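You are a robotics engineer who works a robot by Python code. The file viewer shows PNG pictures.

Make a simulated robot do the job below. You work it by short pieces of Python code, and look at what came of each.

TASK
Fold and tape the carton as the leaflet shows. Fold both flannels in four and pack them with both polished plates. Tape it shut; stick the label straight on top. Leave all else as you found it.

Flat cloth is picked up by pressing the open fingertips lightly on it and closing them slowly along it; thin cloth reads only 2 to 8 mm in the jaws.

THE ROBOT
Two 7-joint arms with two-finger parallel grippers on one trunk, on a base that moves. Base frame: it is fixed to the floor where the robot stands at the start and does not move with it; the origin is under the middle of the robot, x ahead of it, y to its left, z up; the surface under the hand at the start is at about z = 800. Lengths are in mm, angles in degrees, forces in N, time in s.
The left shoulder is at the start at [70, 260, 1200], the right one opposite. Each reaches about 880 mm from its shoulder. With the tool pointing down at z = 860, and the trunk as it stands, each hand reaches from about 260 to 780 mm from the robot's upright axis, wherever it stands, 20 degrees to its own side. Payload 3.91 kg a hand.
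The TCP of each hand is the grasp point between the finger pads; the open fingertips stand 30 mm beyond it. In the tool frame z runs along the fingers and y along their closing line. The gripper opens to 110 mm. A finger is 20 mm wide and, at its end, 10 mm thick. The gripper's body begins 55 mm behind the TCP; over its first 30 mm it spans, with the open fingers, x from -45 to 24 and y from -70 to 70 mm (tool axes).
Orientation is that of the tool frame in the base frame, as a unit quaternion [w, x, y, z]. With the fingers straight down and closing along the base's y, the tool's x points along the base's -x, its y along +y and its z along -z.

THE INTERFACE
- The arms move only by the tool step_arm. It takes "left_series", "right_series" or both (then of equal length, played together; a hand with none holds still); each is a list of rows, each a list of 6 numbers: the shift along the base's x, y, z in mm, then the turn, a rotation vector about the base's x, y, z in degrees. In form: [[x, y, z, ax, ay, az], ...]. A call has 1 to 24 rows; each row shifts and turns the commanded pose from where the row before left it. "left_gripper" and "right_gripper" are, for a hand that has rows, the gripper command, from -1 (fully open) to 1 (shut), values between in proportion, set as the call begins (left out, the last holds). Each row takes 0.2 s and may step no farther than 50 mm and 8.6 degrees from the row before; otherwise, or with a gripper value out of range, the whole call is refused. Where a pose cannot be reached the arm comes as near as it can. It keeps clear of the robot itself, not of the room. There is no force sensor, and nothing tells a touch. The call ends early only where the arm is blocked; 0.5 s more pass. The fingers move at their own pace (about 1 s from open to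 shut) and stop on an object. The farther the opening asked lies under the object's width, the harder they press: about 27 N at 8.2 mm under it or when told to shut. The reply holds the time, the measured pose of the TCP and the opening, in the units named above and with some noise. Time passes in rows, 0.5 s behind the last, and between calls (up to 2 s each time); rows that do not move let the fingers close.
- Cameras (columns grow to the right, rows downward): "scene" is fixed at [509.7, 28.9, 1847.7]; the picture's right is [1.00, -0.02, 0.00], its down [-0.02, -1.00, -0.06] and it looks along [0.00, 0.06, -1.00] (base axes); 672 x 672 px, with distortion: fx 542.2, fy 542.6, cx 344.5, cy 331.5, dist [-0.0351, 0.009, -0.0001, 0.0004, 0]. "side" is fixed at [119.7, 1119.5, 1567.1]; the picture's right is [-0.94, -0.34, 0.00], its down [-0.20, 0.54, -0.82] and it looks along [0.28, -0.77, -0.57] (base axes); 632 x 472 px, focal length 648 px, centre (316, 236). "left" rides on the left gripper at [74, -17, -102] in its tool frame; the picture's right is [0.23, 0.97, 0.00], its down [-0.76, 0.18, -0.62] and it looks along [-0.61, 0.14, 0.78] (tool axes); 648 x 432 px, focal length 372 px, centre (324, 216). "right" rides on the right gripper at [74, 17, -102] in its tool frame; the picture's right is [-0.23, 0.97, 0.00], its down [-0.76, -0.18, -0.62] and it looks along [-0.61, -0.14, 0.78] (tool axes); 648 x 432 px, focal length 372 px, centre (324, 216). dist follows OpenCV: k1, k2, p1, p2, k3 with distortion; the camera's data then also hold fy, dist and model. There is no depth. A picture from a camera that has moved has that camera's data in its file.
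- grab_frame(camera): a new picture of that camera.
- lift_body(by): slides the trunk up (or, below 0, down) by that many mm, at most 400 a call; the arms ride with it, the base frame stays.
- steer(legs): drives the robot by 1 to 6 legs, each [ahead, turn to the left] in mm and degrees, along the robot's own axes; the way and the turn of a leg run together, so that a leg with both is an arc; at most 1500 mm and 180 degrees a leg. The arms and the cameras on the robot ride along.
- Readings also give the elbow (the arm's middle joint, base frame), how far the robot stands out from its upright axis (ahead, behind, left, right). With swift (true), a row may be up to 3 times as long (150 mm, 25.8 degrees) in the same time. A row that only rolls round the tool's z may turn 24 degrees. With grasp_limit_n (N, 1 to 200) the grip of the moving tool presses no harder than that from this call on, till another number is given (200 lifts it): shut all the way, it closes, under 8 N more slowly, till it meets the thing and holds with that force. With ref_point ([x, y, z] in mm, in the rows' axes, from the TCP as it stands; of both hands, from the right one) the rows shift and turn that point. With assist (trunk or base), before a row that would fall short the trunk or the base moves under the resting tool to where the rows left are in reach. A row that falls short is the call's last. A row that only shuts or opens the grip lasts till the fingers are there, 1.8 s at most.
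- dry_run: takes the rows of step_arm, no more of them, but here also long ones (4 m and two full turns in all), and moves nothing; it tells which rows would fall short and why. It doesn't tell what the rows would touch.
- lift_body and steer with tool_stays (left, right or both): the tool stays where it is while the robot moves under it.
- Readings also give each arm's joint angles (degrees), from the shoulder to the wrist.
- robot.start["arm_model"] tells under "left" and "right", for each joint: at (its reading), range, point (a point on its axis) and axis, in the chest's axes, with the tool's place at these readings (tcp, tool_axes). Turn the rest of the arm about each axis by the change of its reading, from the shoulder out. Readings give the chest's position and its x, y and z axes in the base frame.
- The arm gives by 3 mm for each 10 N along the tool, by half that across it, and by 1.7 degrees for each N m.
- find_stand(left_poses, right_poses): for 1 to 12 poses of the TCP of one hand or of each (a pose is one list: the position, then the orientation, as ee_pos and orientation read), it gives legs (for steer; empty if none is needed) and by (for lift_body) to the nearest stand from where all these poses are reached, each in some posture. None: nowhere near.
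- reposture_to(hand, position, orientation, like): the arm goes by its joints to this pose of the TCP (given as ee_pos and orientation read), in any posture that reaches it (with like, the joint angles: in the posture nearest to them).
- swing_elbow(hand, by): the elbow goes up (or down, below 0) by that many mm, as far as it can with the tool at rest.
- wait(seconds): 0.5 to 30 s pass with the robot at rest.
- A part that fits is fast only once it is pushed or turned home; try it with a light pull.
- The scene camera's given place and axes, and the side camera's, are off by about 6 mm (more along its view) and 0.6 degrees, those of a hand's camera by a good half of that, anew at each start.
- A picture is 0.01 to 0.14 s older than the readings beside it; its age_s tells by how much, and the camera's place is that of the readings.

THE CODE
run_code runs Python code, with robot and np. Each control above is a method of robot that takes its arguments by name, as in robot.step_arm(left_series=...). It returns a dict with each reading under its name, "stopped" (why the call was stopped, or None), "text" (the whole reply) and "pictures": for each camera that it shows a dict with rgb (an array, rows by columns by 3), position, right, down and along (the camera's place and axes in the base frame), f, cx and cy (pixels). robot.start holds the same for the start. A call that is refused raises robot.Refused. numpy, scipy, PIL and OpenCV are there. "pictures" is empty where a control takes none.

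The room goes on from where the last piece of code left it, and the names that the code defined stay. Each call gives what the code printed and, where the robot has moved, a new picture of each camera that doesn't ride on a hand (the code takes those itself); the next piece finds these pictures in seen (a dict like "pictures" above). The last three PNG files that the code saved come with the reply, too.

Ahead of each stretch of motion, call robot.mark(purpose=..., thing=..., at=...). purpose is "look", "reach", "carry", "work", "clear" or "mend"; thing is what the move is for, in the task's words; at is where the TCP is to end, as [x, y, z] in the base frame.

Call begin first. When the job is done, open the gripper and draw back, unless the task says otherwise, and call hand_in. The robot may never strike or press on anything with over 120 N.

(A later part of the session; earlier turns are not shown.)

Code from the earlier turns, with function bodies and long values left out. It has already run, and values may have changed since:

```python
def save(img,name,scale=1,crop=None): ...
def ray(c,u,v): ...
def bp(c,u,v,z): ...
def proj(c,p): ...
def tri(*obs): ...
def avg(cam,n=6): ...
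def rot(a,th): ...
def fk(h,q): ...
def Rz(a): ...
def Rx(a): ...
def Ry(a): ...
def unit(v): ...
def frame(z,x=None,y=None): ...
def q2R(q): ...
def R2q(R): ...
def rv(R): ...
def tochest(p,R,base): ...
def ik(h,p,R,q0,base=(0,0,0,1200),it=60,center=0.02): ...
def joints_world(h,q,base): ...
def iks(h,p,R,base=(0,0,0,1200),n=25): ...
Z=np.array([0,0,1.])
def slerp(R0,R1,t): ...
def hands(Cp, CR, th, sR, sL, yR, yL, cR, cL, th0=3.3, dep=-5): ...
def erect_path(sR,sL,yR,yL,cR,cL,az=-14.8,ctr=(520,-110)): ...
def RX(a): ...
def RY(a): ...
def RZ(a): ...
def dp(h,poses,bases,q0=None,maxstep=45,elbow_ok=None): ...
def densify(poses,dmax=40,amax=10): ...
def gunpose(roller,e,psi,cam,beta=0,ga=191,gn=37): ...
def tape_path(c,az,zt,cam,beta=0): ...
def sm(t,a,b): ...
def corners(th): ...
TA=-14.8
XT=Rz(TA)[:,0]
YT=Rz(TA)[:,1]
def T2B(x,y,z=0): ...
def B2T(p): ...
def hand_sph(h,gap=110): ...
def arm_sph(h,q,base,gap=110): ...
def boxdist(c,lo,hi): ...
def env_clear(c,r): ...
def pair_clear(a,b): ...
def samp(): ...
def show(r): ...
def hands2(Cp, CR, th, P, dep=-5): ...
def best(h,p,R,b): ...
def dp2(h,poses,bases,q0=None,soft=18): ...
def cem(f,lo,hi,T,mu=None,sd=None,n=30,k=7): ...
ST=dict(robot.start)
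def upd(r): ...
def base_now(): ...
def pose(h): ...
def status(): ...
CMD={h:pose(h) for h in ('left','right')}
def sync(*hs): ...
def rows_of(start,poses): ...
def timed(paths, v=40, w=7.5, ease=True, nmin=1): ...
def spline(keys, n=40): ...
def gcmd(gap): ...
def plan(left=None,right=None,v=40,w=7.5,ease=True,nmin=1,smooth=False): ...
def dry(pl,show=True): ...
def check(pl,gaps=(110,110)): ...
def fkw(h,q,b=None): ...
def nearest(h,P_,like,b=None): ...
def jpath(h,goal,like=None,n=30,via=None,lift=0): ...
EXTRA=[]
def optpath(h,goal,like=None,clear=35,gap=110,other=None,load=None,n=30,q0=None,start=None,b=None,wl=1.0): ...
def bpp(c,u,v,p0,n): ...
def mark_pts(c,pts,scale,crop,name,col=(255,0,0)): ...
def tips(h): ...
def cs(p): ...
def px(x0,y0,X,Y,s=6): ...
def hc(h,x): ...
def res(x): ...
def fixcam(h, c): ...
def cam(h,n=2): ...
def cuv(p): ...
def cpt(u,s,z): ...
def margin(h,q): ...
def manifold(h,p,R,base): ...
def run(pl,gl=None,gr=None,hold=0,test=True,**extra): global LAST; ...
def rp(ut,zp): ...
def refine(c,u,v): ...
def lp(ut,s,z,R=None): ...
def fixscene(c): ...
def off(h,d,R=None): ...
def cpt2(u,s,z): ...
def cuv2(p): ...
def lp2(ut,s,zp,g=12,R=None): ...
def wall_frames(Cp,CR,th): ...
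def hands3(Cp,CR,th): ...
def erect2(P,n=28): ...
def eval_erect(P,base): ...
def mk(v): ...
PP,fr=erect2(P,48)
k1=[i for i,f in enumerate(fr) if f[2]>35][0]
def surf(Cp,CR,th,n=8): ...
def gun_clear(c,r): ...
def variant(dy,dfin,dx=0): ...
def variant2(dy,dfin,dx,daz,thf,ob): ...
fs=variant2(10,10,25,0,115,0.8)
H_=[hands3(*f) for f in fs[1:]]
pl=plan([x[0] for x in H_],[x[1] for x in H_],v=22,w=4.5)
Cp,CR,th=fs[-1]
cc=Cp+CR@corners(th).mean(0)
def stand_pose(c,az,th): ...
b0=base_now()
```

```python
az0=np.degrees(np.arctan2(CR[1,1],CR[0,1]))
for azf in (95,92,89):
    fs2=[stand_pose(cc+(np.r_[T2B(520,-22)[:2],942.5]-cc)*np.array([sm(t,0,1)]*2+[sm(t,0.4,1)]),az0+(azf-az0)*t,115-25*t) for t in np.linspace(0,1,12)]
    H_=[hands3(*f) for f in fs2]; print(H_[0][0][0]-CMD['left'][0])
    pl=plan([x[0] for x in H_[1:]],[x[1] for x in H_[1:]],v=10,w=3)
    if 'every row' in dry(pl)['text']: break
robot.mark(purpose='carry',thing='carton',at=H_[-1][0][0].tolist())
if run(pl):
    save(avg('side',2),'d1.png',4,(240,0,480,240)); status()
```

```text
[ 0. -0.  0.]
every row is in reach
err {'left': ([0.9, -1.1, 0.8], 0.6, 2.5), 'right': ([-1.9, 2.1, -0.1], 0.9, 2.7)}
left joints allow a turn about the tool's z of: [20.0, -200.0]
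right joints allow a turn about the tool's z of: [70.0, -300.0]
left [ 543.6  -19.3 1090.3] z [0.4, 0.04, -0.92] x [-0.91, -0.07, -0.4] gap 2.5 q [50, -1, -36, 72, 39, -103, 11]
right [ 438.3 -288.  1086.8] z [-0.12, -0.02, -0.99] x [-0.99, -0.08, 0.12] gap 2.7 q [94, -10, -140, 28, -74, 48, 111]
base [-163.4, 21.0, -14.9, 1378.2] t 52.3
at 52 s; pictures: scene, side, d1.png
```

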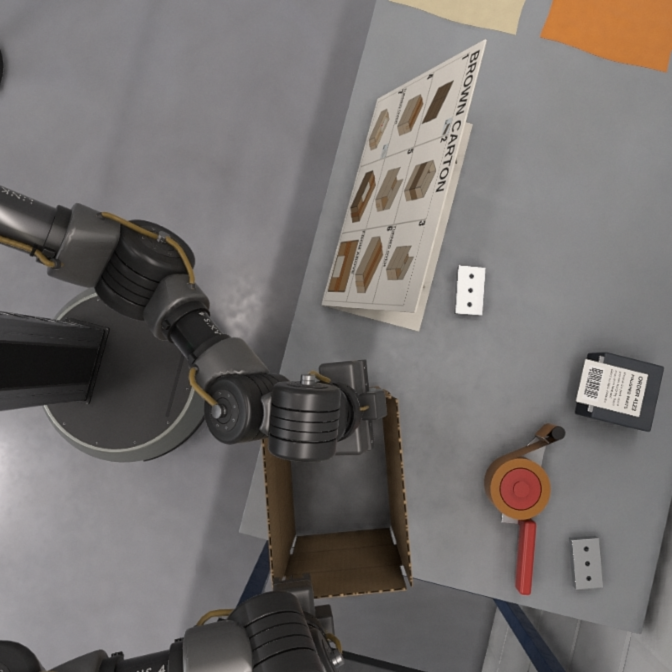

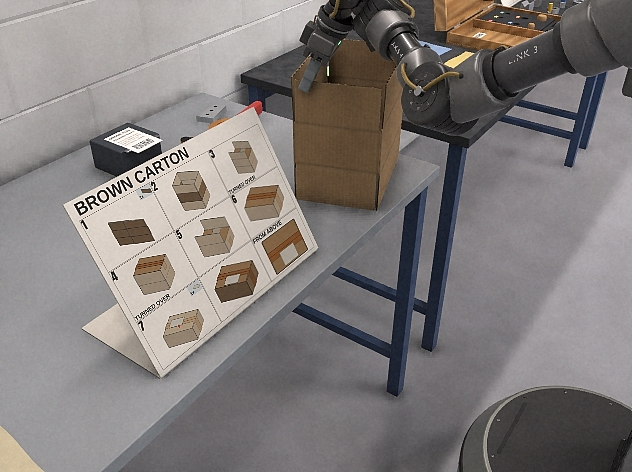

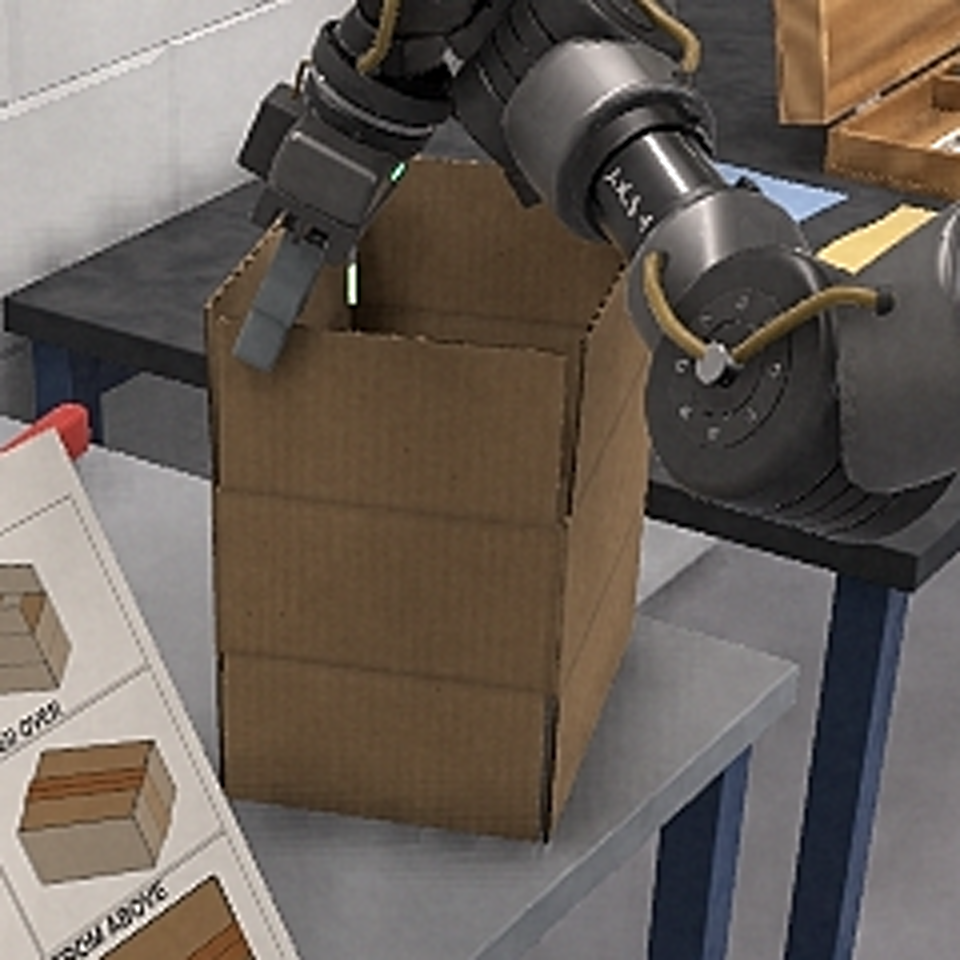

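```python
robot.mark(purpose='clear',thing='carton',at=(CMD['left'][0]+Z*48).tolist())
run({'left':[CMD['left']]*2,'right':[CMD['right']]*2},gl=24,gr=24,test=False)
S5=fixscene(avg('scene',2))
upd(robot.lift_body(by=48)); sync(); status()
S6=fixscene(avg('scene',3)); save(np.concatenate([S5['rgb'][350:630,230:450],S6['rgb'][350:630,230:450]],1),'s1.png',3)
```

```text
err {'left': ([1.1, -0.9, 0.6], 0.3, 24.3), 'right': ([-1.6, 1.9, -0.4], 0.8, 23.6)}
left joints allow a turn about the tool's z of: [20.0, -200.0]
right joints allow a turn about the tool's z of: [70.0, -300.0]
left [ 543.8  -19.5 1137.5] z [0.4, 0.04, -0.92] x [-0.91, -0.07, -0.4] gap 24.3 q [49, -1, -36, 72, 40, -103, 11]
right [ 439.8 -288.4 1133.9] z [-0.12, -0.01, -0.99] x [-0.99, -0.08, 0.12] gap 23.6 q [94, -10, -141, 28, -73, 49, 111]
base [-162.4, 20.9, -14.9, 1426.8] t 54.4
at 54 s; pictures: scene, side, s1.png
```

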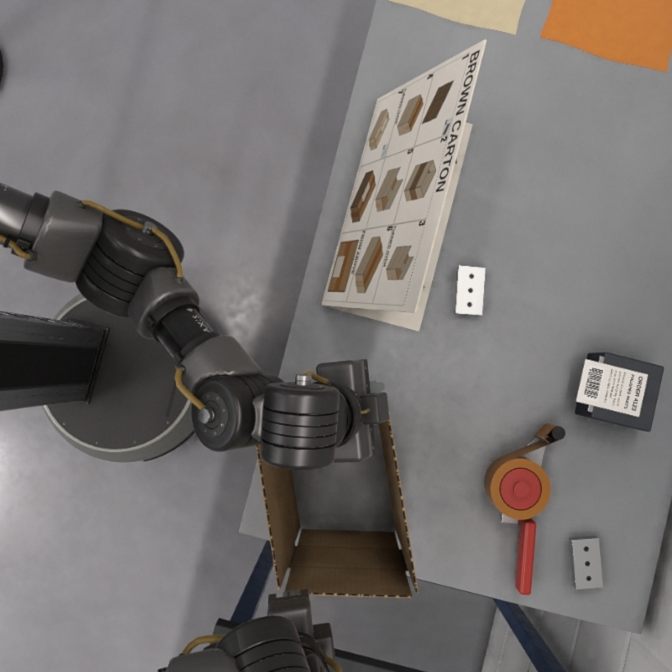

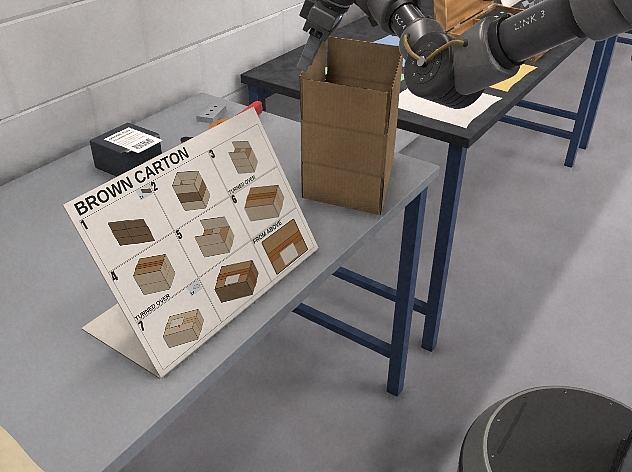

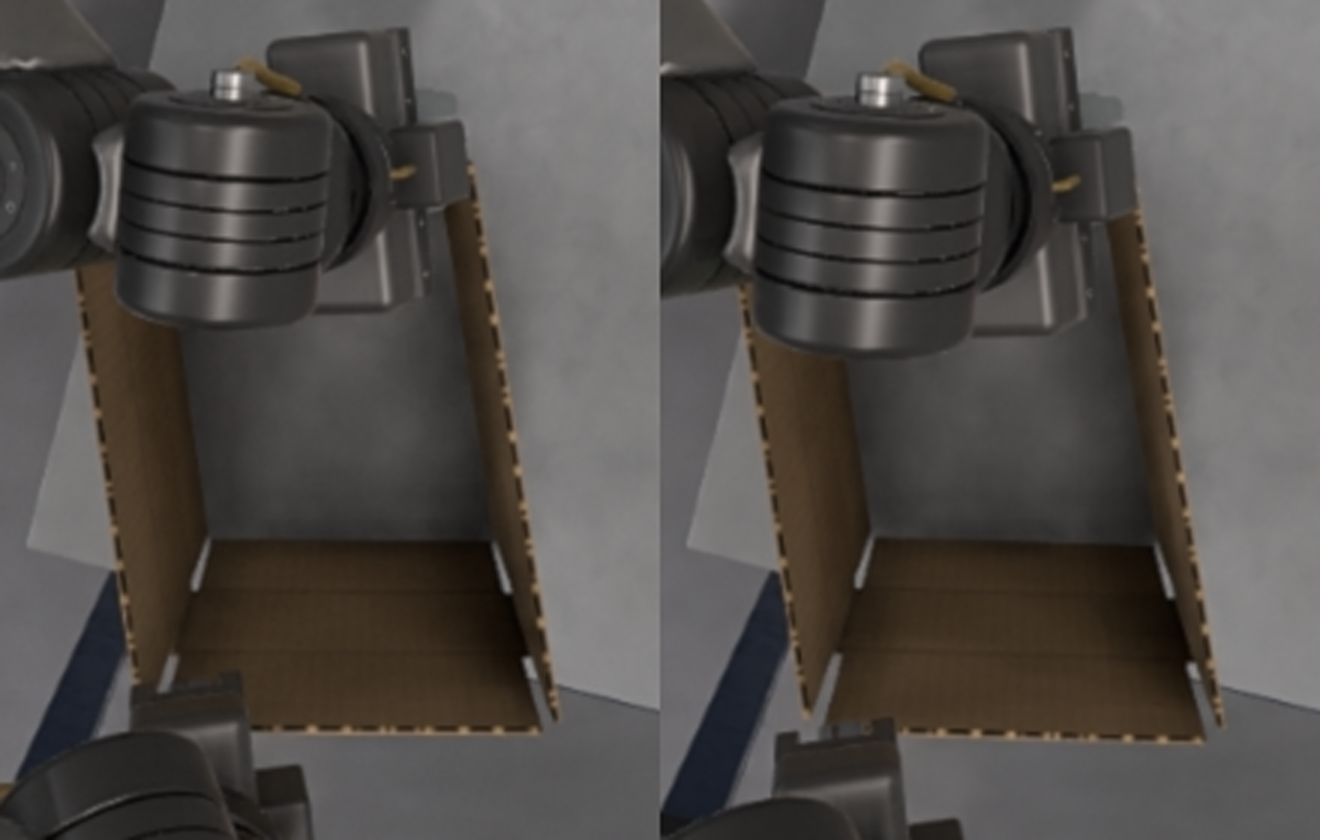

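```python
def sp(X,Y,z,x0=230,y0=350,s=3): return bp(S6,*px(x0,y0,X-660,Y,s),z)
pts={'nearflap_R':sp(808,720,1081),'nearflap_mid':sp(743,290,1081),'farflap_R':sp(1222,728,1081),'farflap_mid':sp(1138,210,1081),'sflap_n':sp(826,733,1078),'sflap_f':sp(1204,742,1078),
'hinge_n':sp(842,653,990),'hinge_f':sp(1188,661,990),'hb_n':sp(868,588,891),'hb_f':sp(1163,596,891),'bot_n':sp(877,538,804),'bot_f':sp(1153,546,804)}
for k,v in pts.items(): print(k,v)
def ang(d): return np.degrees(np.arctan2(d[1],d[0]))
print(ang(pts['nearflap_mid']-pts['nearflap_R']),ang(pts['farflap_mid']-pts['farflap_R']),ang(pts['sflap_f']-pts['sflap_n']))
D6=avg('side',3); save(D6,'d1.png',5,(280,20,430,225))
```

```text
nearflap_R [ 417.  -281.3 1081. ]
nearflap_mid [ 388.9  -83.8 1081. ]
farflap_R [ 608.1 -288.  1081. ]
farflap_mid [ 574.   -49.5 1081. ]
sflap_n [ 424.9 -288.5 1078. ]
sflap_f [ 600.  -295.4 1078. ]
hinge_n [ 424.  -284.2  990. ]
hinge_f [ 602.9 -291.1  990. ]
hb_n [ 429.7 -283.5  891. ]
hb_f [ 600.  -290.8  891. ]
bot_n [ 428.5 -280.9  804. ]
bot_f [ 602.5 -288.6  804. ]
98.11557992224924 98.13785510884118 -2.250663097301534
at 54 s; pictures: d1.png
```

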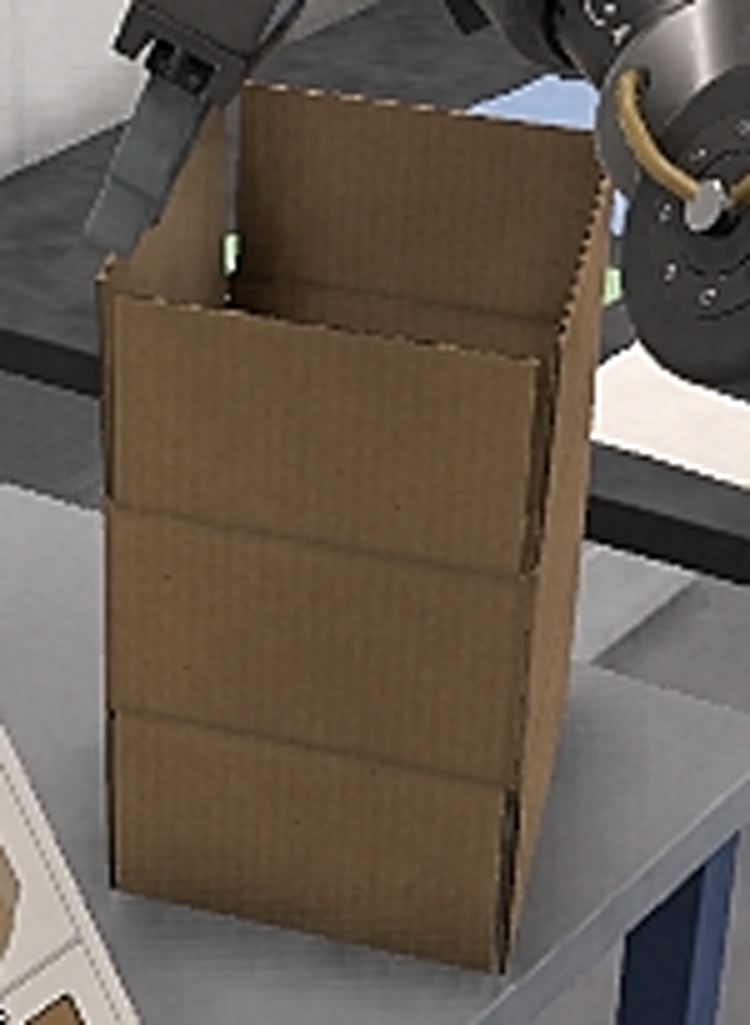

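```python
def bframe(c,az):
    v=Rz(az)[:,0]; f=Rz(az-90)[:,0]; return np.r_[c[:2],0.],v,f
def tipdown(h,c,az,a,lat,z,tau,side=0):
    c,v,f=bframe(c,az); s=1 if h=='left' else -1; t=np.radians(tau); u=np.radians(side)
    zt=-Z*np.cos(t)*np.cos(u)-s*v*np.sin(t)*np.cos(u)-f*np.sin(u); R=frame(zt,x=s*v)
    return (c+v*a+f*lat+Z*z-30*zt,R)
def fold_seq(h,c,az,zh=990):
    s=1 if h=='left' else -1
    return densify([tipdown(h,c,az,*k) for k in [(s*40,s*90,zh+60,15),(s*95,s*70,zh+65,15),(s*40,s*90,zh+65,15),(s*140,0,zh+65,25),(s*65,0,zh,25),(s*85,0,zh-45,22),(s*60,0,zh+110,30),(s*18,s*105,zh+65,35),(s*18,s*30,zh+5,35)]],70,20)
GUNS=np.array([(0,0,0,14),(0,0,20,14),(0,0,-20,14),(-8,-30,0,12),(-102,-61,0,58),(-50,-30,28,25),(-191,-37,0,22),(-240,-37,0,22),(-280,-37,0,22)],float) # g,n,z,r from roller
def gun_sph(P_,camsign=1,ga=191,gn=37):
    p,R=P_; g=R[:,0]*camsign; z=R[:,2]; n=np.cross(z,g); r=p+g*ga+n*gn
    return r+GUNS[:,:1]*g+GUNS[:,1:2]*n+GUNS[:,2:3]*z,GUNS[:,3]
def eval_layout(x,zt=994,verbose=False,fold=True):
    bx,by,azt,X,Hd,S=x; c=T2B(bx,by); az=azt+TA
    # robot arrives on an arc from the present stand
    p0=B2T(np.array(base_now())[[0,1,3]]); Y=p0[1]+(X-p0[0])*np.tan(np.radians(Hd/2)); pb=T2B(X,Y); base=(pb[0],pb[1],Hd+TA,S)
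    tot=0;info={}
    ex=131*abs(np.cos(np.radians(azt)))+90*abs(np.sin(np.radians(azt))); ey=131*abs(np.sin(np.radians(azt)))+90*abs(np.cos(np.radians(azt)))
    tot+=max(0,385-(bx-ex))**2*50+max(0,-185-(by-ey))**2*50+max(0,bx+ex-750)**2*50
    if fold:
        for h in ('left','right'):
            Q,cs_=dp2(h,fold_seq(h,c,az),base); tot+=cs_*0.5; info[h+'fold']=None if Q is None else (round(margin(h,Q).min()),np.round(Q[0]).astype(int).tolist())
    TP=tape_path(c,az-180,zt,1); Q,cs_=dp2('right',TP,base); tot+=cs_; info['tape']=None if Q is None else (round(margin('right',Q).min()),np.round(Q[0]).astype(int).tolist(),np.round(Q[-1]).astype(int).tolist())
    HA=tipdown('left',c,az,95,0,zt,25); HB=tipdown('left',c,az,20,62,zt,10,35)
    QL,cs_=dp2('left',densify([HA,HB],60,15),base); tot+=cs_; info['hold']=None if QL is None else (round(margin('left',QL).min()),np.round(QL[-1]).astype(int).tolist())
    if Q is not None and QL is not None:
        a=arm_sph('left',QL[-1],base,0); a0=arm_sph('left',QL[0],base,100); mn=1e9; ml=min(env_clear(*a)['leaflet'],env_clear(*a0)['leaflet'])
        for i,(q,P_) in enumerate(zip(Q,TP)):
            b_=arm_sph('right',q,base,20); g=gun_sph(P_); b_=(np.r_[b_[0],g[0]],np.r_[b_[1],g[1]])
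            if i>len(TP)*0.45: mn=min(mn,pair_clear(a,b_))
            ml=min(ml,env_clear(*b_)['leaflet'],boxdist((g[0]-[base[0],base[1],base[3]])@Rz(base[2]),np.array([-150,-190,-175]),np.array([130,190,200])).min()-25)
        info['pair']=round(mn);info['leaf']=round(ml); tot+=max(0,20-mn)**2*20+max(0,40-ml)**2*20
    else: tot+=2e4
    return (tot,info,base) if verbose else tot
for i in range(2):
    x=cem(eval_layout,np.array([500,-45,105,-140,-15,1300.]),np.array([620,20,160,60,20,1428.]),50); print(np.round(x),eval_layout(x,verbose=True))
```

```text
[ 570.    5.  140.   49.    7. 1420.] (np.float64(14110.04947421272), {'leftfold': (17, [94, 10, -115, 92, -53, -6, 124]), 'rightfold': (9, [100, 22, -127, 101, -47, 16, 36]), 'tape': (12, [33, 39, -48, 83, -4, 14, 64], [11, 8, -85, 114, 44, -20, -45]), 'hold': (16, [85, 4, -128, 58, -31, 45, 118]), 'pair': 16, 'leaf': 67}, (np.float64(45.90869879139001), np.float64(-19.822513073038795), np.float64(-7.322636106120942), np.float64(1420.479691219694)))
[ 555.   20.  141.   21.    7. 1383.] (np.float64(16430.06768709932), {'leftfold': (14, [98, 13, -113, 93, -56, -2, 124]), 'rightfold': (3, [104, 19, -125, 98, -50, 21, 36]), 'tape': (8, [44, 41, -61, 84, 2, 10, 72], [18, 5, -87, 116, 48, -28, -45]), 'hold': (15, [88, 7, -125, 60, -36, 46, 116]), 'pair': 17, 'leaf': 55}, (np.float64(17.763848672507567), np.float64(-15.26499511724477), np.float64(-7.900719617813031), np.float64(1382.914965167048)))
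at 54 s; pictures: none, as the robot has not moved
```

```python
BX=np.array([495.,-158,0]); AZ=98.1; THn=79.6
def longgrips(c,az,th,dz=0,aL=15,aR=-15,tau=15,zt=1046):
    # az: direction of the long walls; short walls at az-180+th
    v=Rz(az)[:,0]; d=Rz(az-180+th)[:,0]; out=[]
    for h,s,a_ in (('left',1,aL),('right',-1,aR)):
        out.append(tipdown(h,np.asarray(c)+s*d*90,az,a_,s*5,zt+dz,tau))
    return out
CF=T2B(570,5); AZF=125.
def reshape_path():
    P_=[]
    for t in np.linspace(0,1,9): P_.append(longgrips(BX+(CF-BX)*t*0.6,AZ+(AZF-AZ)*t*0.1,THn+(129-THn)*t,8*sm(t,0,0.25)))
    for t in np.linspace(0,1,9)[1:]: P_.append(longgrips(BX+(CF-BX)*(0.6+0.4*t),AZ+(AZF-AZ)*(0.1+0.9*t),129+(89-129)*t,8*sm(1-t,0,0.25)))
    return P_
print(Rz(AZ-180+THn)[:,0], ang(Rz(AZ-180+THn)[:,0]))
b1=(45.9,-19.8,-7.4,1426)
RP=reshape_path(); Qs={}
for k,h in enumerate(('left','right')):
    Q,c=dp2(h,[x[k] for x in RP],b1); Qs[h]=Q; print(h,c,None if Q is None else (margin(h,Q).min(),np.round(Q[[0,8,-1]]).astype(int)))
print([round(pair_clear(arm_sph('left',a,b1,24),arm_sph('right',b,b1,24))) for a,b in zip(Qs['left'],Qs['right'])])
```

```text
[ 1. -0.  0.] -2.3000000000000114
left 397.0431812369949 (np.float64(10.903748167311564), array([[  82,    0,  -96,   73,  -66,   -5,   87],
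       [  85,   13, -100,   88,  -63,   -5,   92],
       [  84,    9, -100,   82,  -64,  -10,  114]]))
right 1965.8111656338208 (np.float64(8.91815031422955), array([[  77,   28,  -93,  124,  -74,  -12,   78],
       [  92,   32, -113,  112,  -56,    1,   60],
       [  94,   23, -118,  103,  -55,   10,   37]]))
[44, 51, 59, 69, 77, 88, 97, 107, 118, 109, 101, 93, 86, 77, 69, 62, 55]
at 54 s; pictures: none, as the robot has not moved
```

```python
G0=longgrips(BX,AZ,THn)
robot.mark(purpose='reach',thing='carton',at=G0[0][0].tolist())
r=upd(robot.steer(legs=[[211,7.5]])); sync(); status()
def box_obst(c,az,hl=133,hw=98,zt=1083):
    R=Rz(az); c=np.r_[c[:2],0]
    return lambda p,r:(boxdist((p-c)@R,np.array([-hl,-hw,800]),np.array([hl,hw,zt]))-r).min()
EXTRA[:]=[box_obst(BX,AZ),gun_clear]
pre=[(p-R[:,2]*50,R) for p,R in G0]
jl=optpath('left',pre[0],[82,0,-96,73,-66,-5,87],gap=40,clear=30); jr=optpath('right',pre[1],[77,28,-93,124,-74,-12,78],gap=40,clear=30)
for a,b in list(zip(jl,jr))[::4]: print(a[0],b[0])
pl=plan(jl,jr,v=45,w=8); Qs=check(pl,(40,40)); dry(pl)
```

```text
left [ 750.5   32.9 1137.6] z [0.39, 0.09, -0.92] x [-0.9, -0.19, -0.4] gap 24.3 q [49, -1, -36, 72, 40, -103, 11]
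right [ 681.8 -247.7 1134.1] z [-0.12, -0.03, -0.99] x [-0.97, -0.21, 0.12] gap 23.6 q [94, -10, -140, 28, -73, 48, 110]
base [44.8, -19.0, -7.4, 1426.8] t 56.8
[ 748.1   27.6 1136.4] [ 674.7 -244.3 1135.7]
[ 737.8   -2.8 1134.2] [ 642.4 -236.6 1140.5]
[ 724.   -37.5 1135.8] [ 606.2 -230.9 1145.3]
[ 705.7  -65.6 1140.7] [ 568.3 -222.6 1151.6]
[ 683.6  -84.7 1147.9] [ 529.5 -211.8 1157.6]
[ 656.3  -99.7 1153.1] [ 489.9 -201.3 1159. ]
[ 621.8 -114.9 1147.6] [ 448.9 -193.7 1149.7]
[ 584.8 -125.6 1123.3] [ 405.2 -190.4 1123.3]
right infeasible
every row is in reach
at 57 s; pictures: scene, side
```

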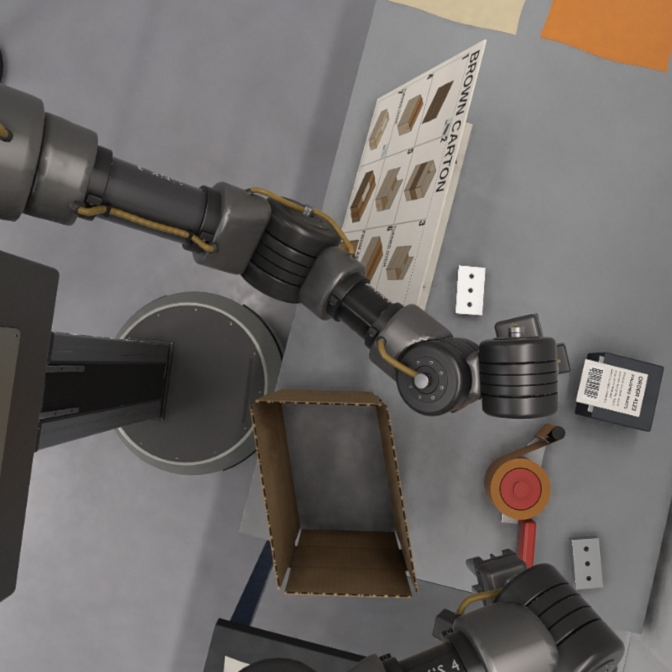

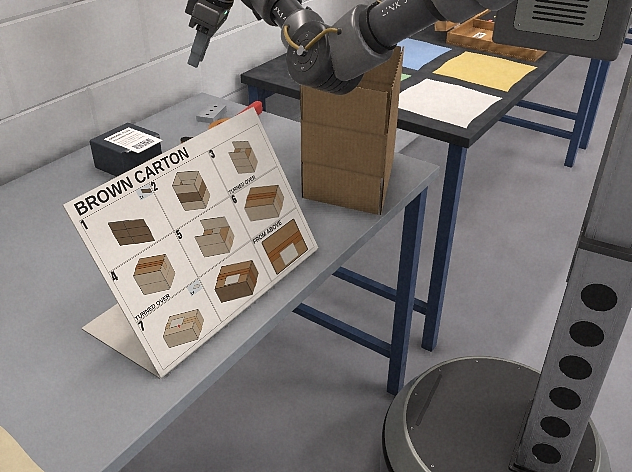

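```python
S7=fixscene(avg('scene',3)); LG=cam('left',4);RG=cam('right',4)
save(LG,'l.png',2);save(RG,'r.png',2); save(S7,'s1.png',4,(235,375,435,615))
```

```text
at 57 s; pictures: l.png, r.png, s1.png
```

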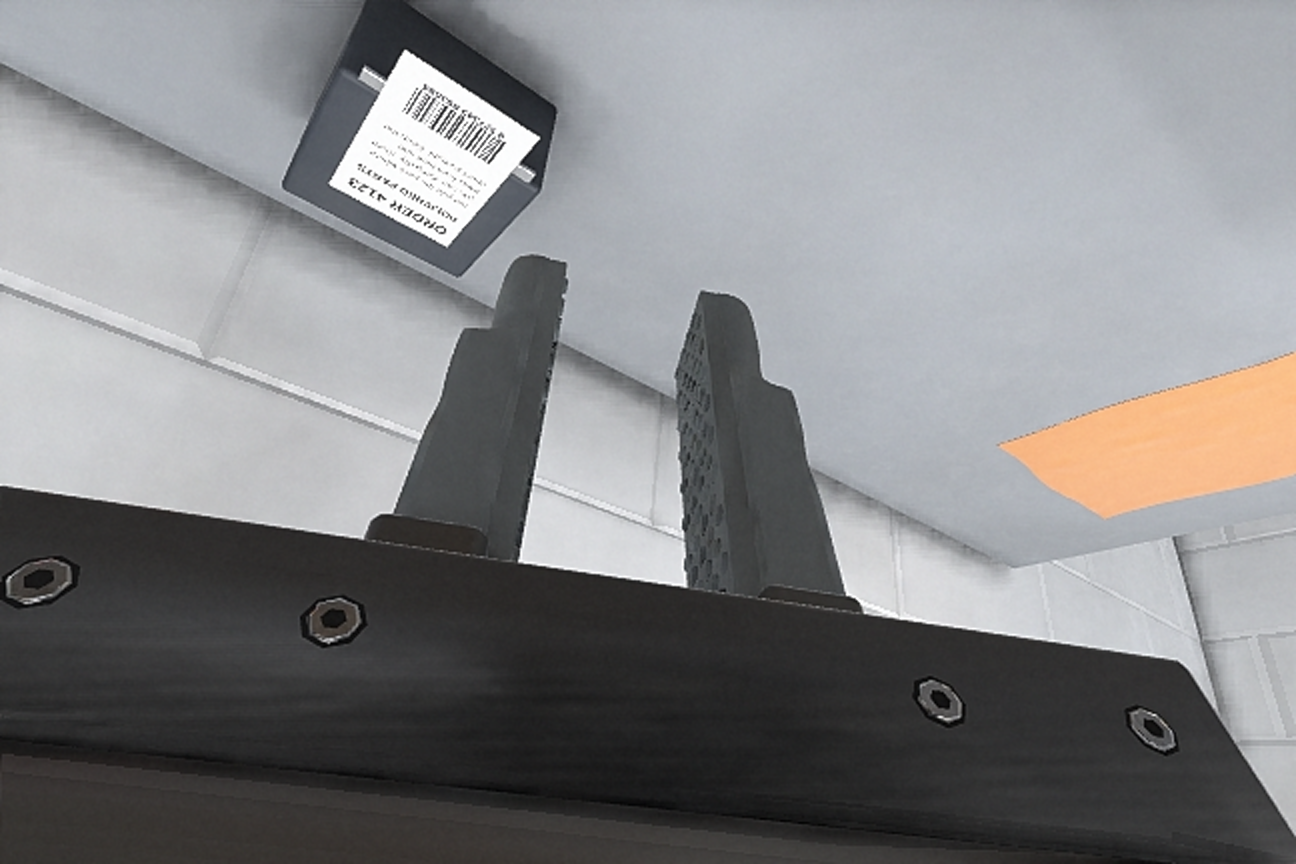

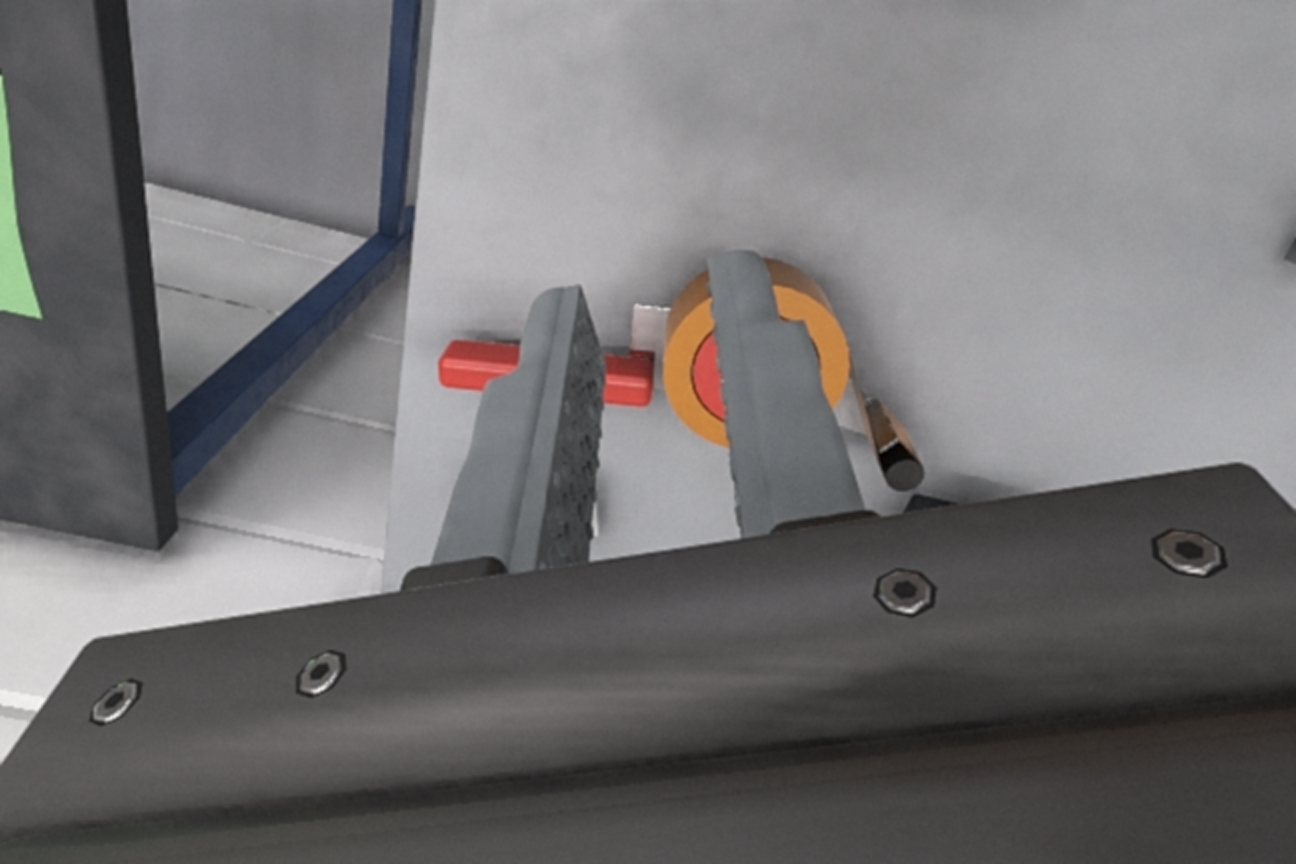

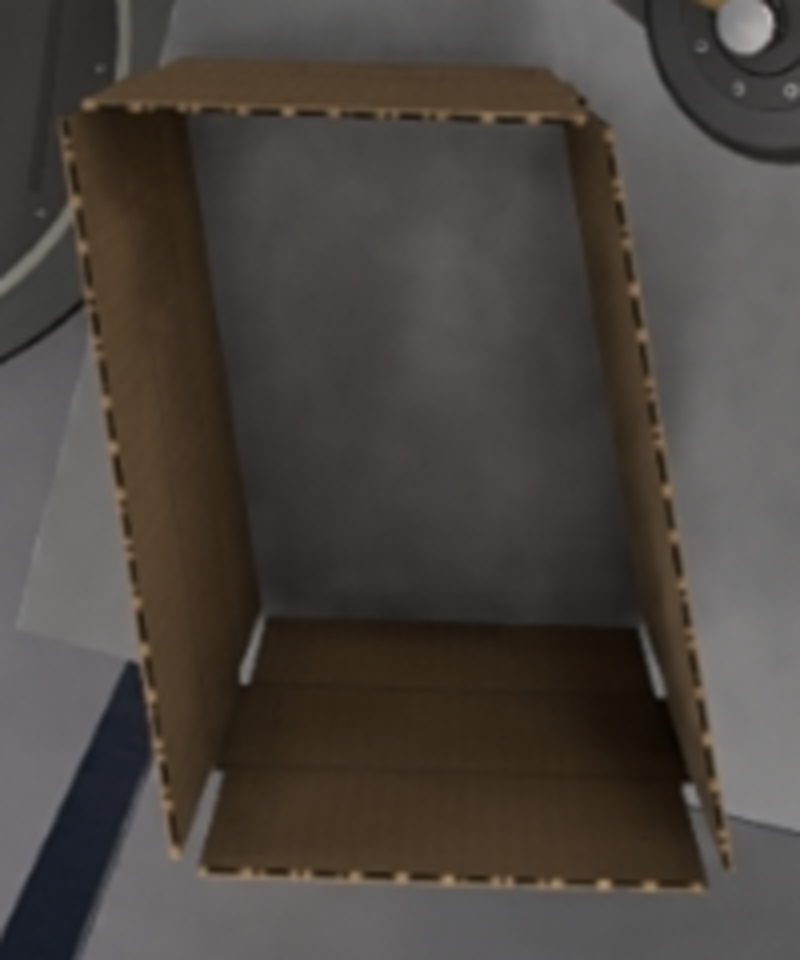

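```python
def s7(X,Y,z): return bp(S7,*px(235,375,X,Y,4),z)
nL,nR,fL,fR=s7(68,118,1081),s7(175,857,1081),s7(608,124,1081),s7(729,868,1081)
print(nL,nR,fL,fR,ang(nL-nR),ang(fL-fR),ang(s7(583,119,1078)-s7(85,104,1078)))
BX=(nL+nR+fL+fR)/4; BX[2]=0; print(BX, (fL+fR-nL-nR)/2)
G0=longgrips(BX,AZ,THn)
pre=[(p-R[:,2]*50,R) for p,R in G0]
jl=optpath('left',pre[0],[82,0,-96,73,-66,-5,87],gap=40,clear=30); jr=optpath('right',pre[1],[77,28,-93,124,-74,-12,78],gap=40,clear=30)
pl=plan(jl+[G0[0]],jr+[G0[1]],v=40,w=8)
robot.mark(purpose='reach',thing='carton',at=G0[0][0].tolist())
if run(pl,gl=40,gr=40):
    L2=cam('left');R2=cam('right'); save(np.concatenate([L2['rgb'],R2['rgb']],1),'lr.png',1); status()
```

```text
[ 381.3  -24.9 1081. ] [ 416.2 -280.3 1081. ] [ 571.2  -29.9 1081. ] [ 608. -287. 1081.] 97.78287252699786 98.16239658625118 -2.595064908333883
[ 494.2 -155.5    0. ] [190.8  -5.9   0. ]
err {'left': ([-0.2, 0.3, 0.2], 0.3, 40.5), 'right': ([-0.4, 0.4, 0.3], 0.2, 39.5)}
left joints allow a turn about the tool's z of: [290.0, -90.0]
right joints allow a turn about the tool's z of: [90.0, -250.0]
left [ 585.7 -135.6 1075.2] z [0.03, -0.26, -0.97] x [-0.14, 0.96, -0.26] gap 40.5 q [78, 1, -88, 71, -72, -11, 82]
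right [ 402.1 -174.8 1075.3] z [-0.04, 0.26, -0.97] x [0.14, -0.96, -0.26] gap 39.5 q [94, 23, -120, 125, -49, -10, 80]
base [44.2, -18.9, -7.4, 1427.6] t 61.6
at 62 s; pictures: scene, side, lr.png
```

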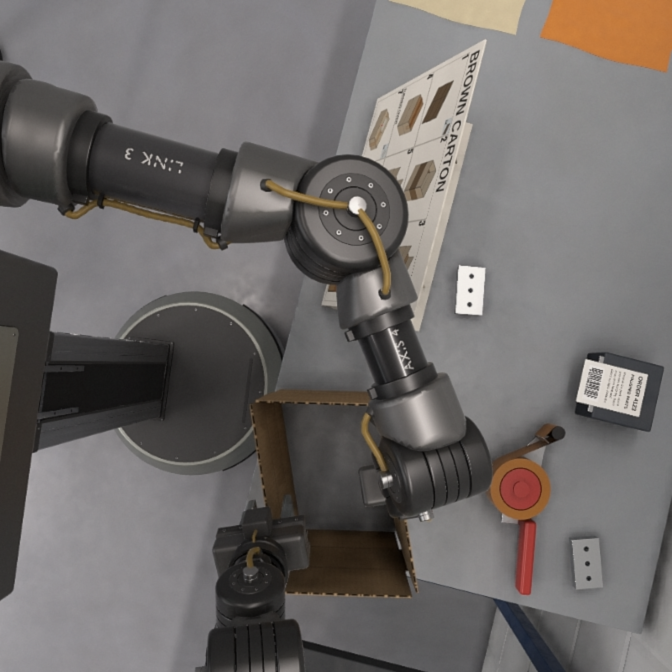

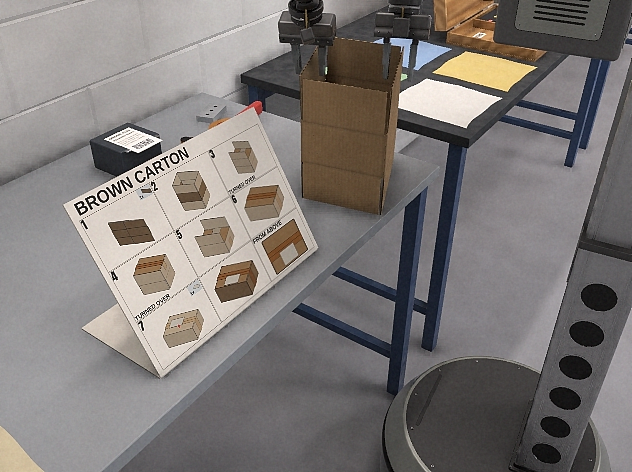

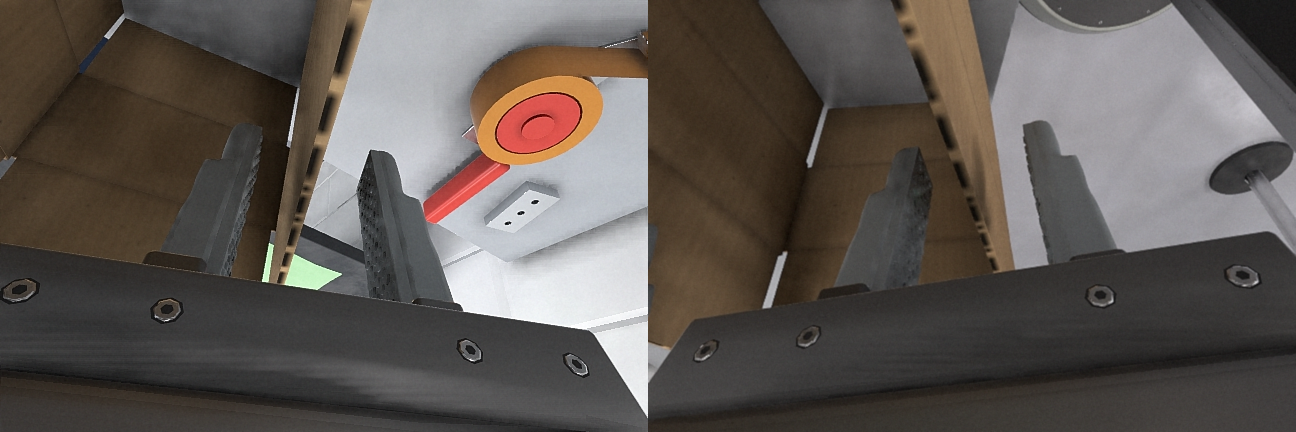

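```python
LG2=L2
_,vv,ff=bframe(BX,AZ)
for c_,pp in ((L2,[(362,0),(330,108),(282,277)]),(R2,[(901-648,0),(957-648,168),(993-648,262)])):
    print([np.round([(bp(c_,u,v,1081)-BX)@vv,(bp(c_,u,v,1081)-BX)@ff],1).tolist() for u,v in pp])
print([(pose(h)[0]-BX)@ff for h in ('left','right')])
def longgrips(c,az,th,dz=0,aL=15,aR=-15,tau=15,zt=1046,sp_=1.5):
    v=Rz(az)[:,0]; d=Rz(az-180+th)[:,0]; out=[]
    for h,s,a_ in (('left',1,aL),('right',-1,aR)):
        out.append(tipdown(h,np.asarray(c)+s*d*90,az,a_,s*sp_,zt+dz,tau))
    return out
RP=reshape_path()
pl=plan([x[0] for x in RP],[x[1] for x in RP],v=14,w=4); print(len(pl['left'])); check(pl,(3,3)); dry(pl)
```

```text
[[75.8, 89.9], [51.7, 89.8], [-36.0, 90.2]]
[[-75.8, -94.3], [-30.1, -93.3], [25.9, -93.9]]
[np.float64(93.40840876666316), np.float64(-93.88326308205008)]
15
n 15 {'pair': (39, 0)} {'left': (12, 4, [87, 8, -106, 82, -60, -8, 116]), 'right': (20, 9, [88, 24, -108, 101, -64, 7, 34])}
every row is in reach
at 62 s; pictures: scene, side
```

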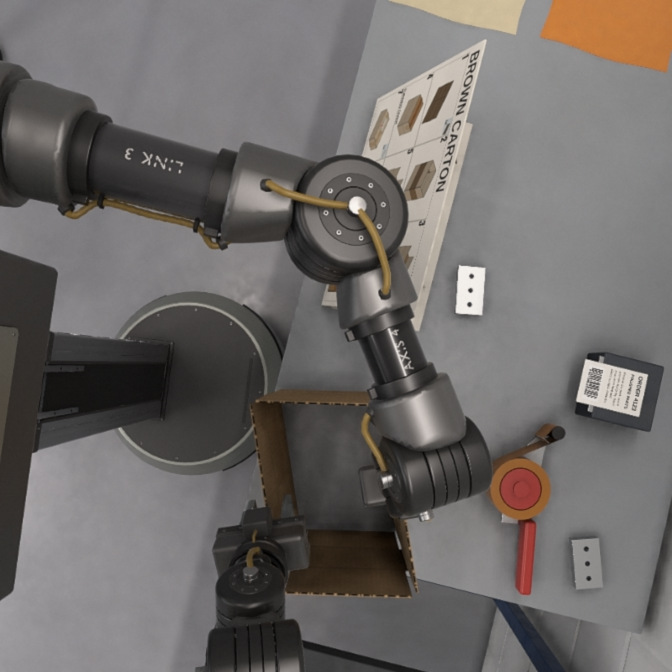

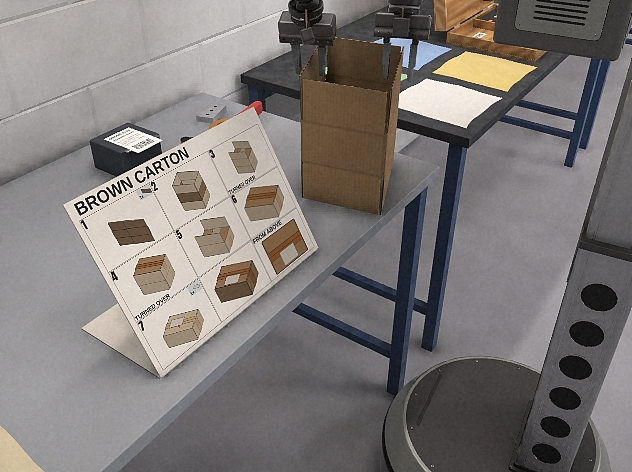

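```python
BX=BX-ff*2
lg0=longgrips
longgrips=lambda *a,**k: lg0(*a,**{**k,'sp_':2.5})
RP=reshape_path()
robot.mark(purpose='work',thing='carton',at=RP[-1][0][0].tolist())
run({'left':[RP[0][0]],'right':[RP[0][1]]},gl=0,gr=0,hold=3)
if max(ST['left_finger_gap'],ST['right_finger_gap'])<5:
    pl=plan([x[0] for x in RP[1:9]],[x[1] for x in RP[1:9]],v=14,w=4); ok=run(pl)
    S8=fixscene(avg('scene',1)); save(S8,'s1.png',2,(200,300,500,640))
    pl=plan([x[0] for x in RP[9:]],[x[1] for x in RP[9:]],v=14,w=4)
    if ok and run(pl):
        robot.mark(purpose='clear',thing='carton',at=(CMD['left'][0]+Z*55).tolist())
        pl=plan(off('left',-CMD['left'][1][:,2]*58),off('right',-CMD['right'][1][:,2]*58),v=25)
        for h in pl: pl[h]=[CMD[h]]*2+pl[h]
        run(pl,gl=24,gr=24)
        L2=cam('left');R2=cam('right'); save(np.concatenate([L2['rgb'],R2['rgb']],1),'lr.png',1); status()
```

```text
err {'left': ([-0.9, -0.1, 0.1], 0.4, 2.9), 'right': ([-0.5, -0.0, -0.1], 0.1, 2.9)}
left joints allow a turn about the tool's z of: [290.0, -90.0]
right joints allow a turn about the tool's z of: [90.0, -250.0]
err {'left': ([-0.6, -0.5, 0.3], 0.3, 2.9), 'right': ([-0.8, -0.3, -0.1], 0.4, 2.9)}
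left joints allow a turn about the tool's z of: [280.0, -80.0]
right joints allow a turn about the tool's z of: [110.0, -240.0]
err {'left': ([-0.8, -0.0, 0.9], 0.2, 2.9), 'right': ([-1.2, 0.7, 0.3], 0.5, 2.9)}
left joints allow a turn about the tool's z of: [310.0, -70.0]
right joints allow a turn about the tool's z of: [140.0, -220.0]
err {'left': ([-1.3, 0.5, 0.5], 0.2, 23.9), 'right': ([-0.7, 0.4, 0.2], 0.1, 23.8)}
left joints allow a turn about the tool's z of: [310.0, -50.0]
right joints allow a turn about the tool's z of: [140.0, -220.0]
left [ 606.1  -57.6 1131.5] z [0.15, -0.21, -0.97] x [-0.55, 0.79, -0.26] gap 23.9 q [89, 12, -96, 89, -71, -9, 119]
right [ 496.7 -223.1 1131.2] z [-0.15, 0.21, -0.97] x [0.55, -0.79, -0.26] gap 23.8 q [104, 23, -121, 105, -53, 17, 40]
base [44.3, -18.9, -7.4, 1426.8] t 70.0
at 70 s; pictures: scene, side, s1.png, lr.png
```

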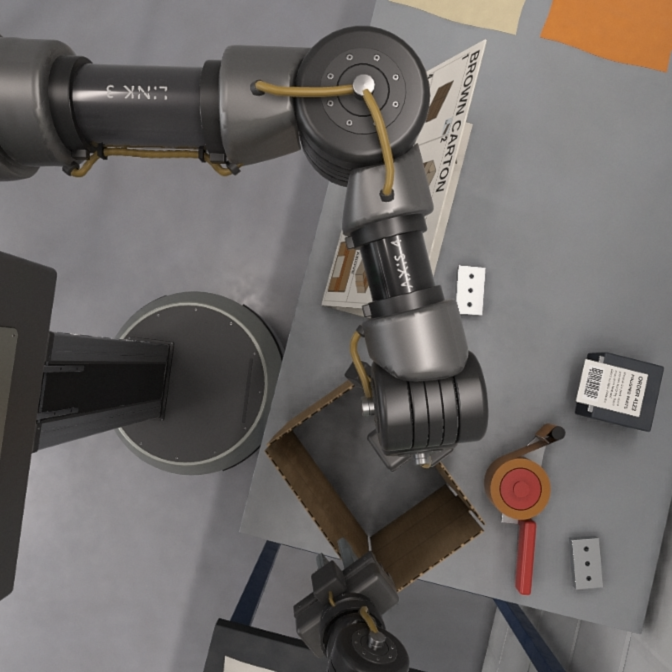

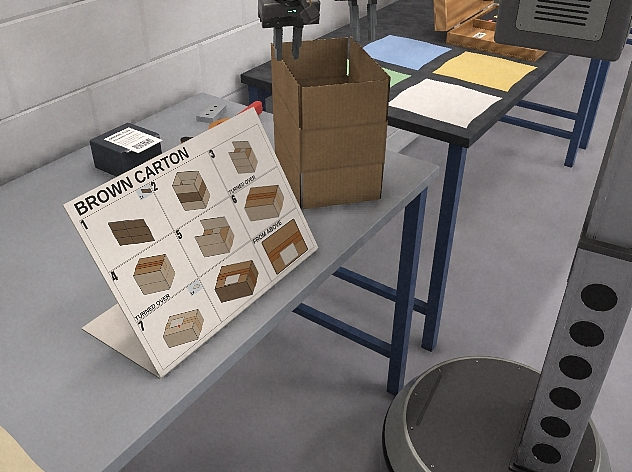

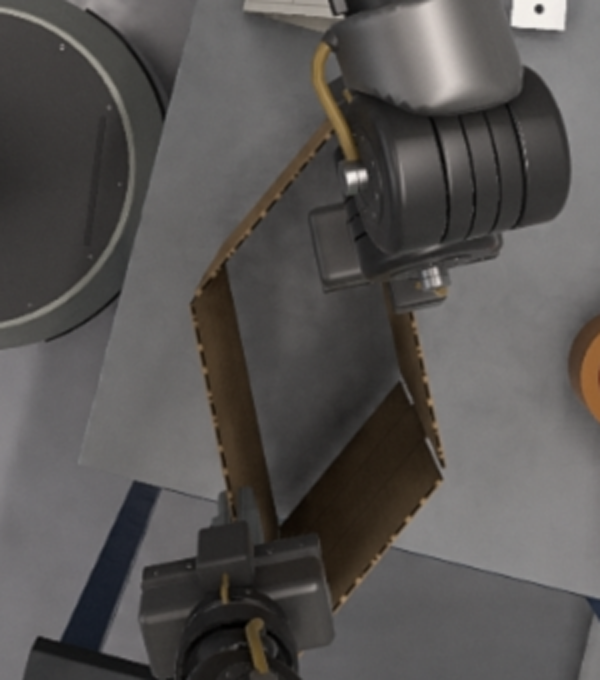

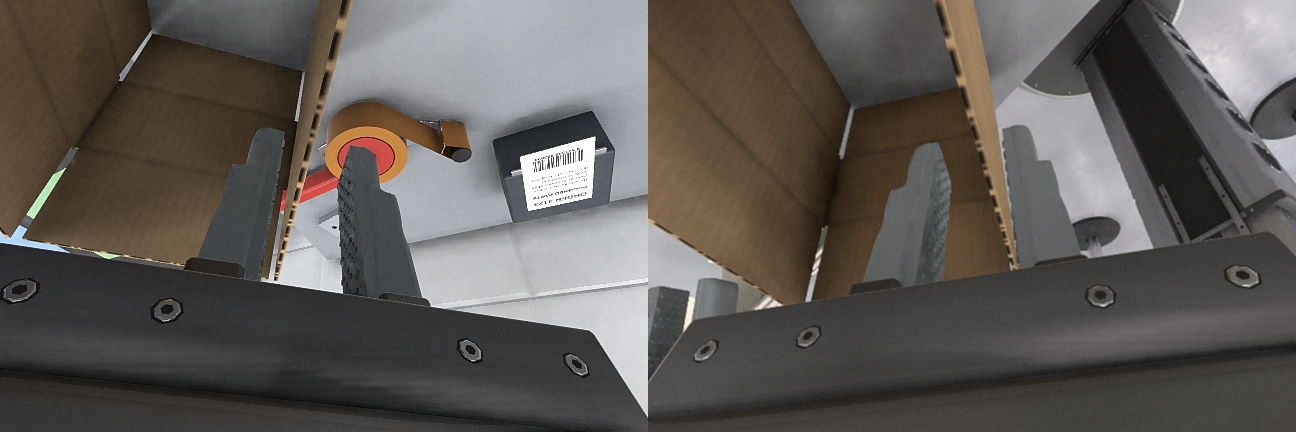

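```python
S9=fixscene(avg('scene',3)); LG3=L2; RG3=R2
save(S9,'s1.png',4,(250,365,500,605))
print('stands',B2T(bp(R2,1093-648,231,10)),B2T(bp(R2,1290-648,108,10)),B2T(bp(S7,-35,62,10)))
```

```text
stands [-1122.6   810.4    10. ] [-1092.8  -228.7    10. ] [-1088.3   880.5    10. ]
at 70 s; pictures: s1.png
```

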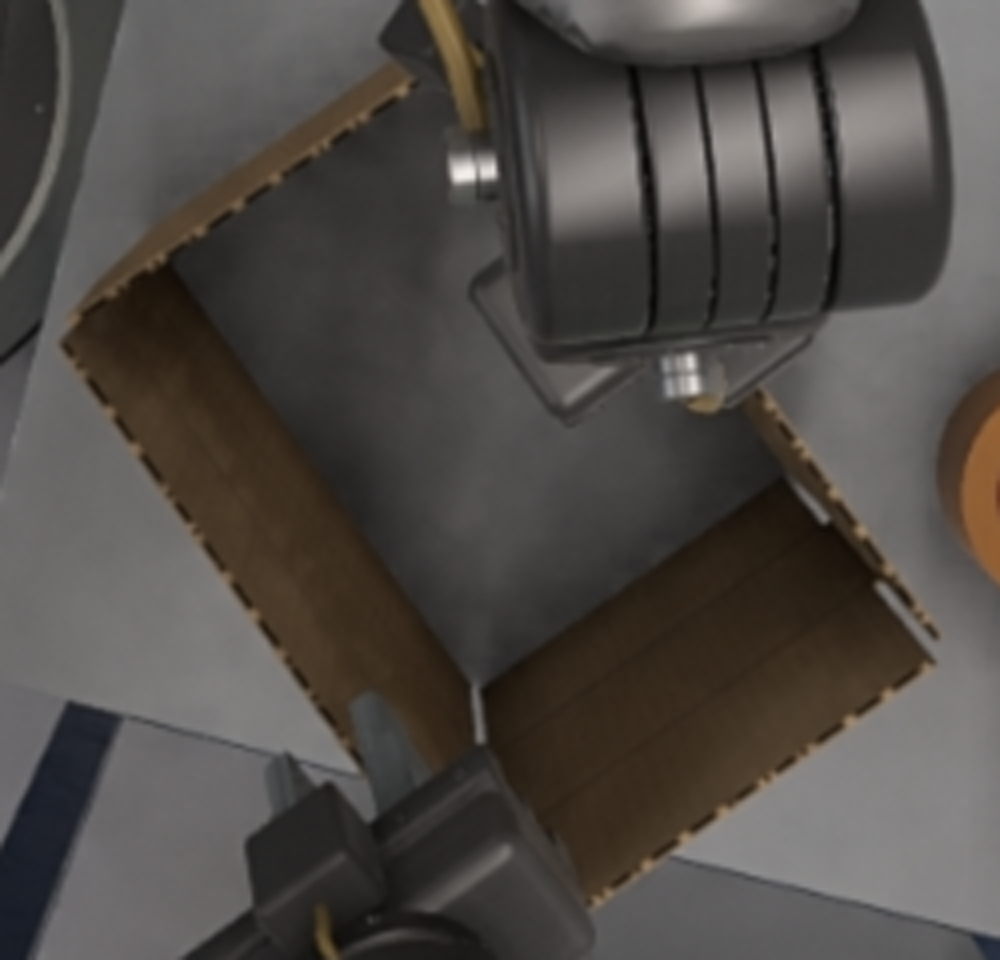

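```python
def s9(X,Y,z): return bp(S9,*px(250,365,X,Y,4),z)
n0,n1=s9(66,343,1081),s9(350,748,1081); f0,f1=s9(762,395,1081),s9(937,638,1081); l0,l1_=s9(72,326,1078),s9(405,90,1078); r0,r1=s9(595,903,1078),s9(932,662,1078)
print(ang(n0-n1),ang(f0-f1),ang(l1_-l0),ang(r1-r0))
_,vv,ff=bframe(CF,125)
for k,p in dict(n0=n0,n1=n1,f0=f0,f1=f1,l0=l0,l1=l1_,r0=r0,r1=r1,hf=s9(878,583,988),bf=s9(783,480,804),bn=s9(484,688,804)).items(): print(k,np.round([(p-CF)@vv,(p-CF)@ff],1))
for c_,pp,z in ((L2,[(346,0),(310,148),(276,277)],1081),(R2,[(940-648,0),(987-648,168),(1014-648,262)],1081),(L2,[(22,236),(200,261)],1078),(L2,[(78,148),(120,82)],988)):
    print([np.round([(bp(c_,u,v,z)-CF)@vv,(bp(c_,u,v,z)-CF)@ff],1).tolist() for u,v in pp])
print(tri((L2,78,148),(R2,0,0))[0] if 0 else '', tri((L2,78.5,147.5),(S9,*px(250,365,500,800,4))))
```

```text
124.6205418415162 124.7954691512626 34.30276521131339 33.92030805249021
n0 [128.6 -94.5]
n1 [-42.5 -95.6]
f0 [-28.8  92.2]
f1 [-132.4   91.8]
l0 [132.1 -89.9]
l1 [130.3  53.5]
r0 [-136.4  -58.5]
r1 [-139.1   85.6]
hf [-137.5   89.4]
bf [-136.4   87.3]
bn [-131.5  -84.9]
[[82.0, 91.2], [16.0, 92.0], [-118.6, 91.8]]
[[-80.0, -94.4], [1.3, -94.4], [100.1, -95.0]]
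[[-120.8, -84.6], [-117.5, 35.6]]
[[-124.1, -87.3], [-46.4, -37.8]]
 (array([ 553.1, -279.7,  996.5]), [1.5, 1.5])
at 70 s; pictures: none, as the robot has not moved
```

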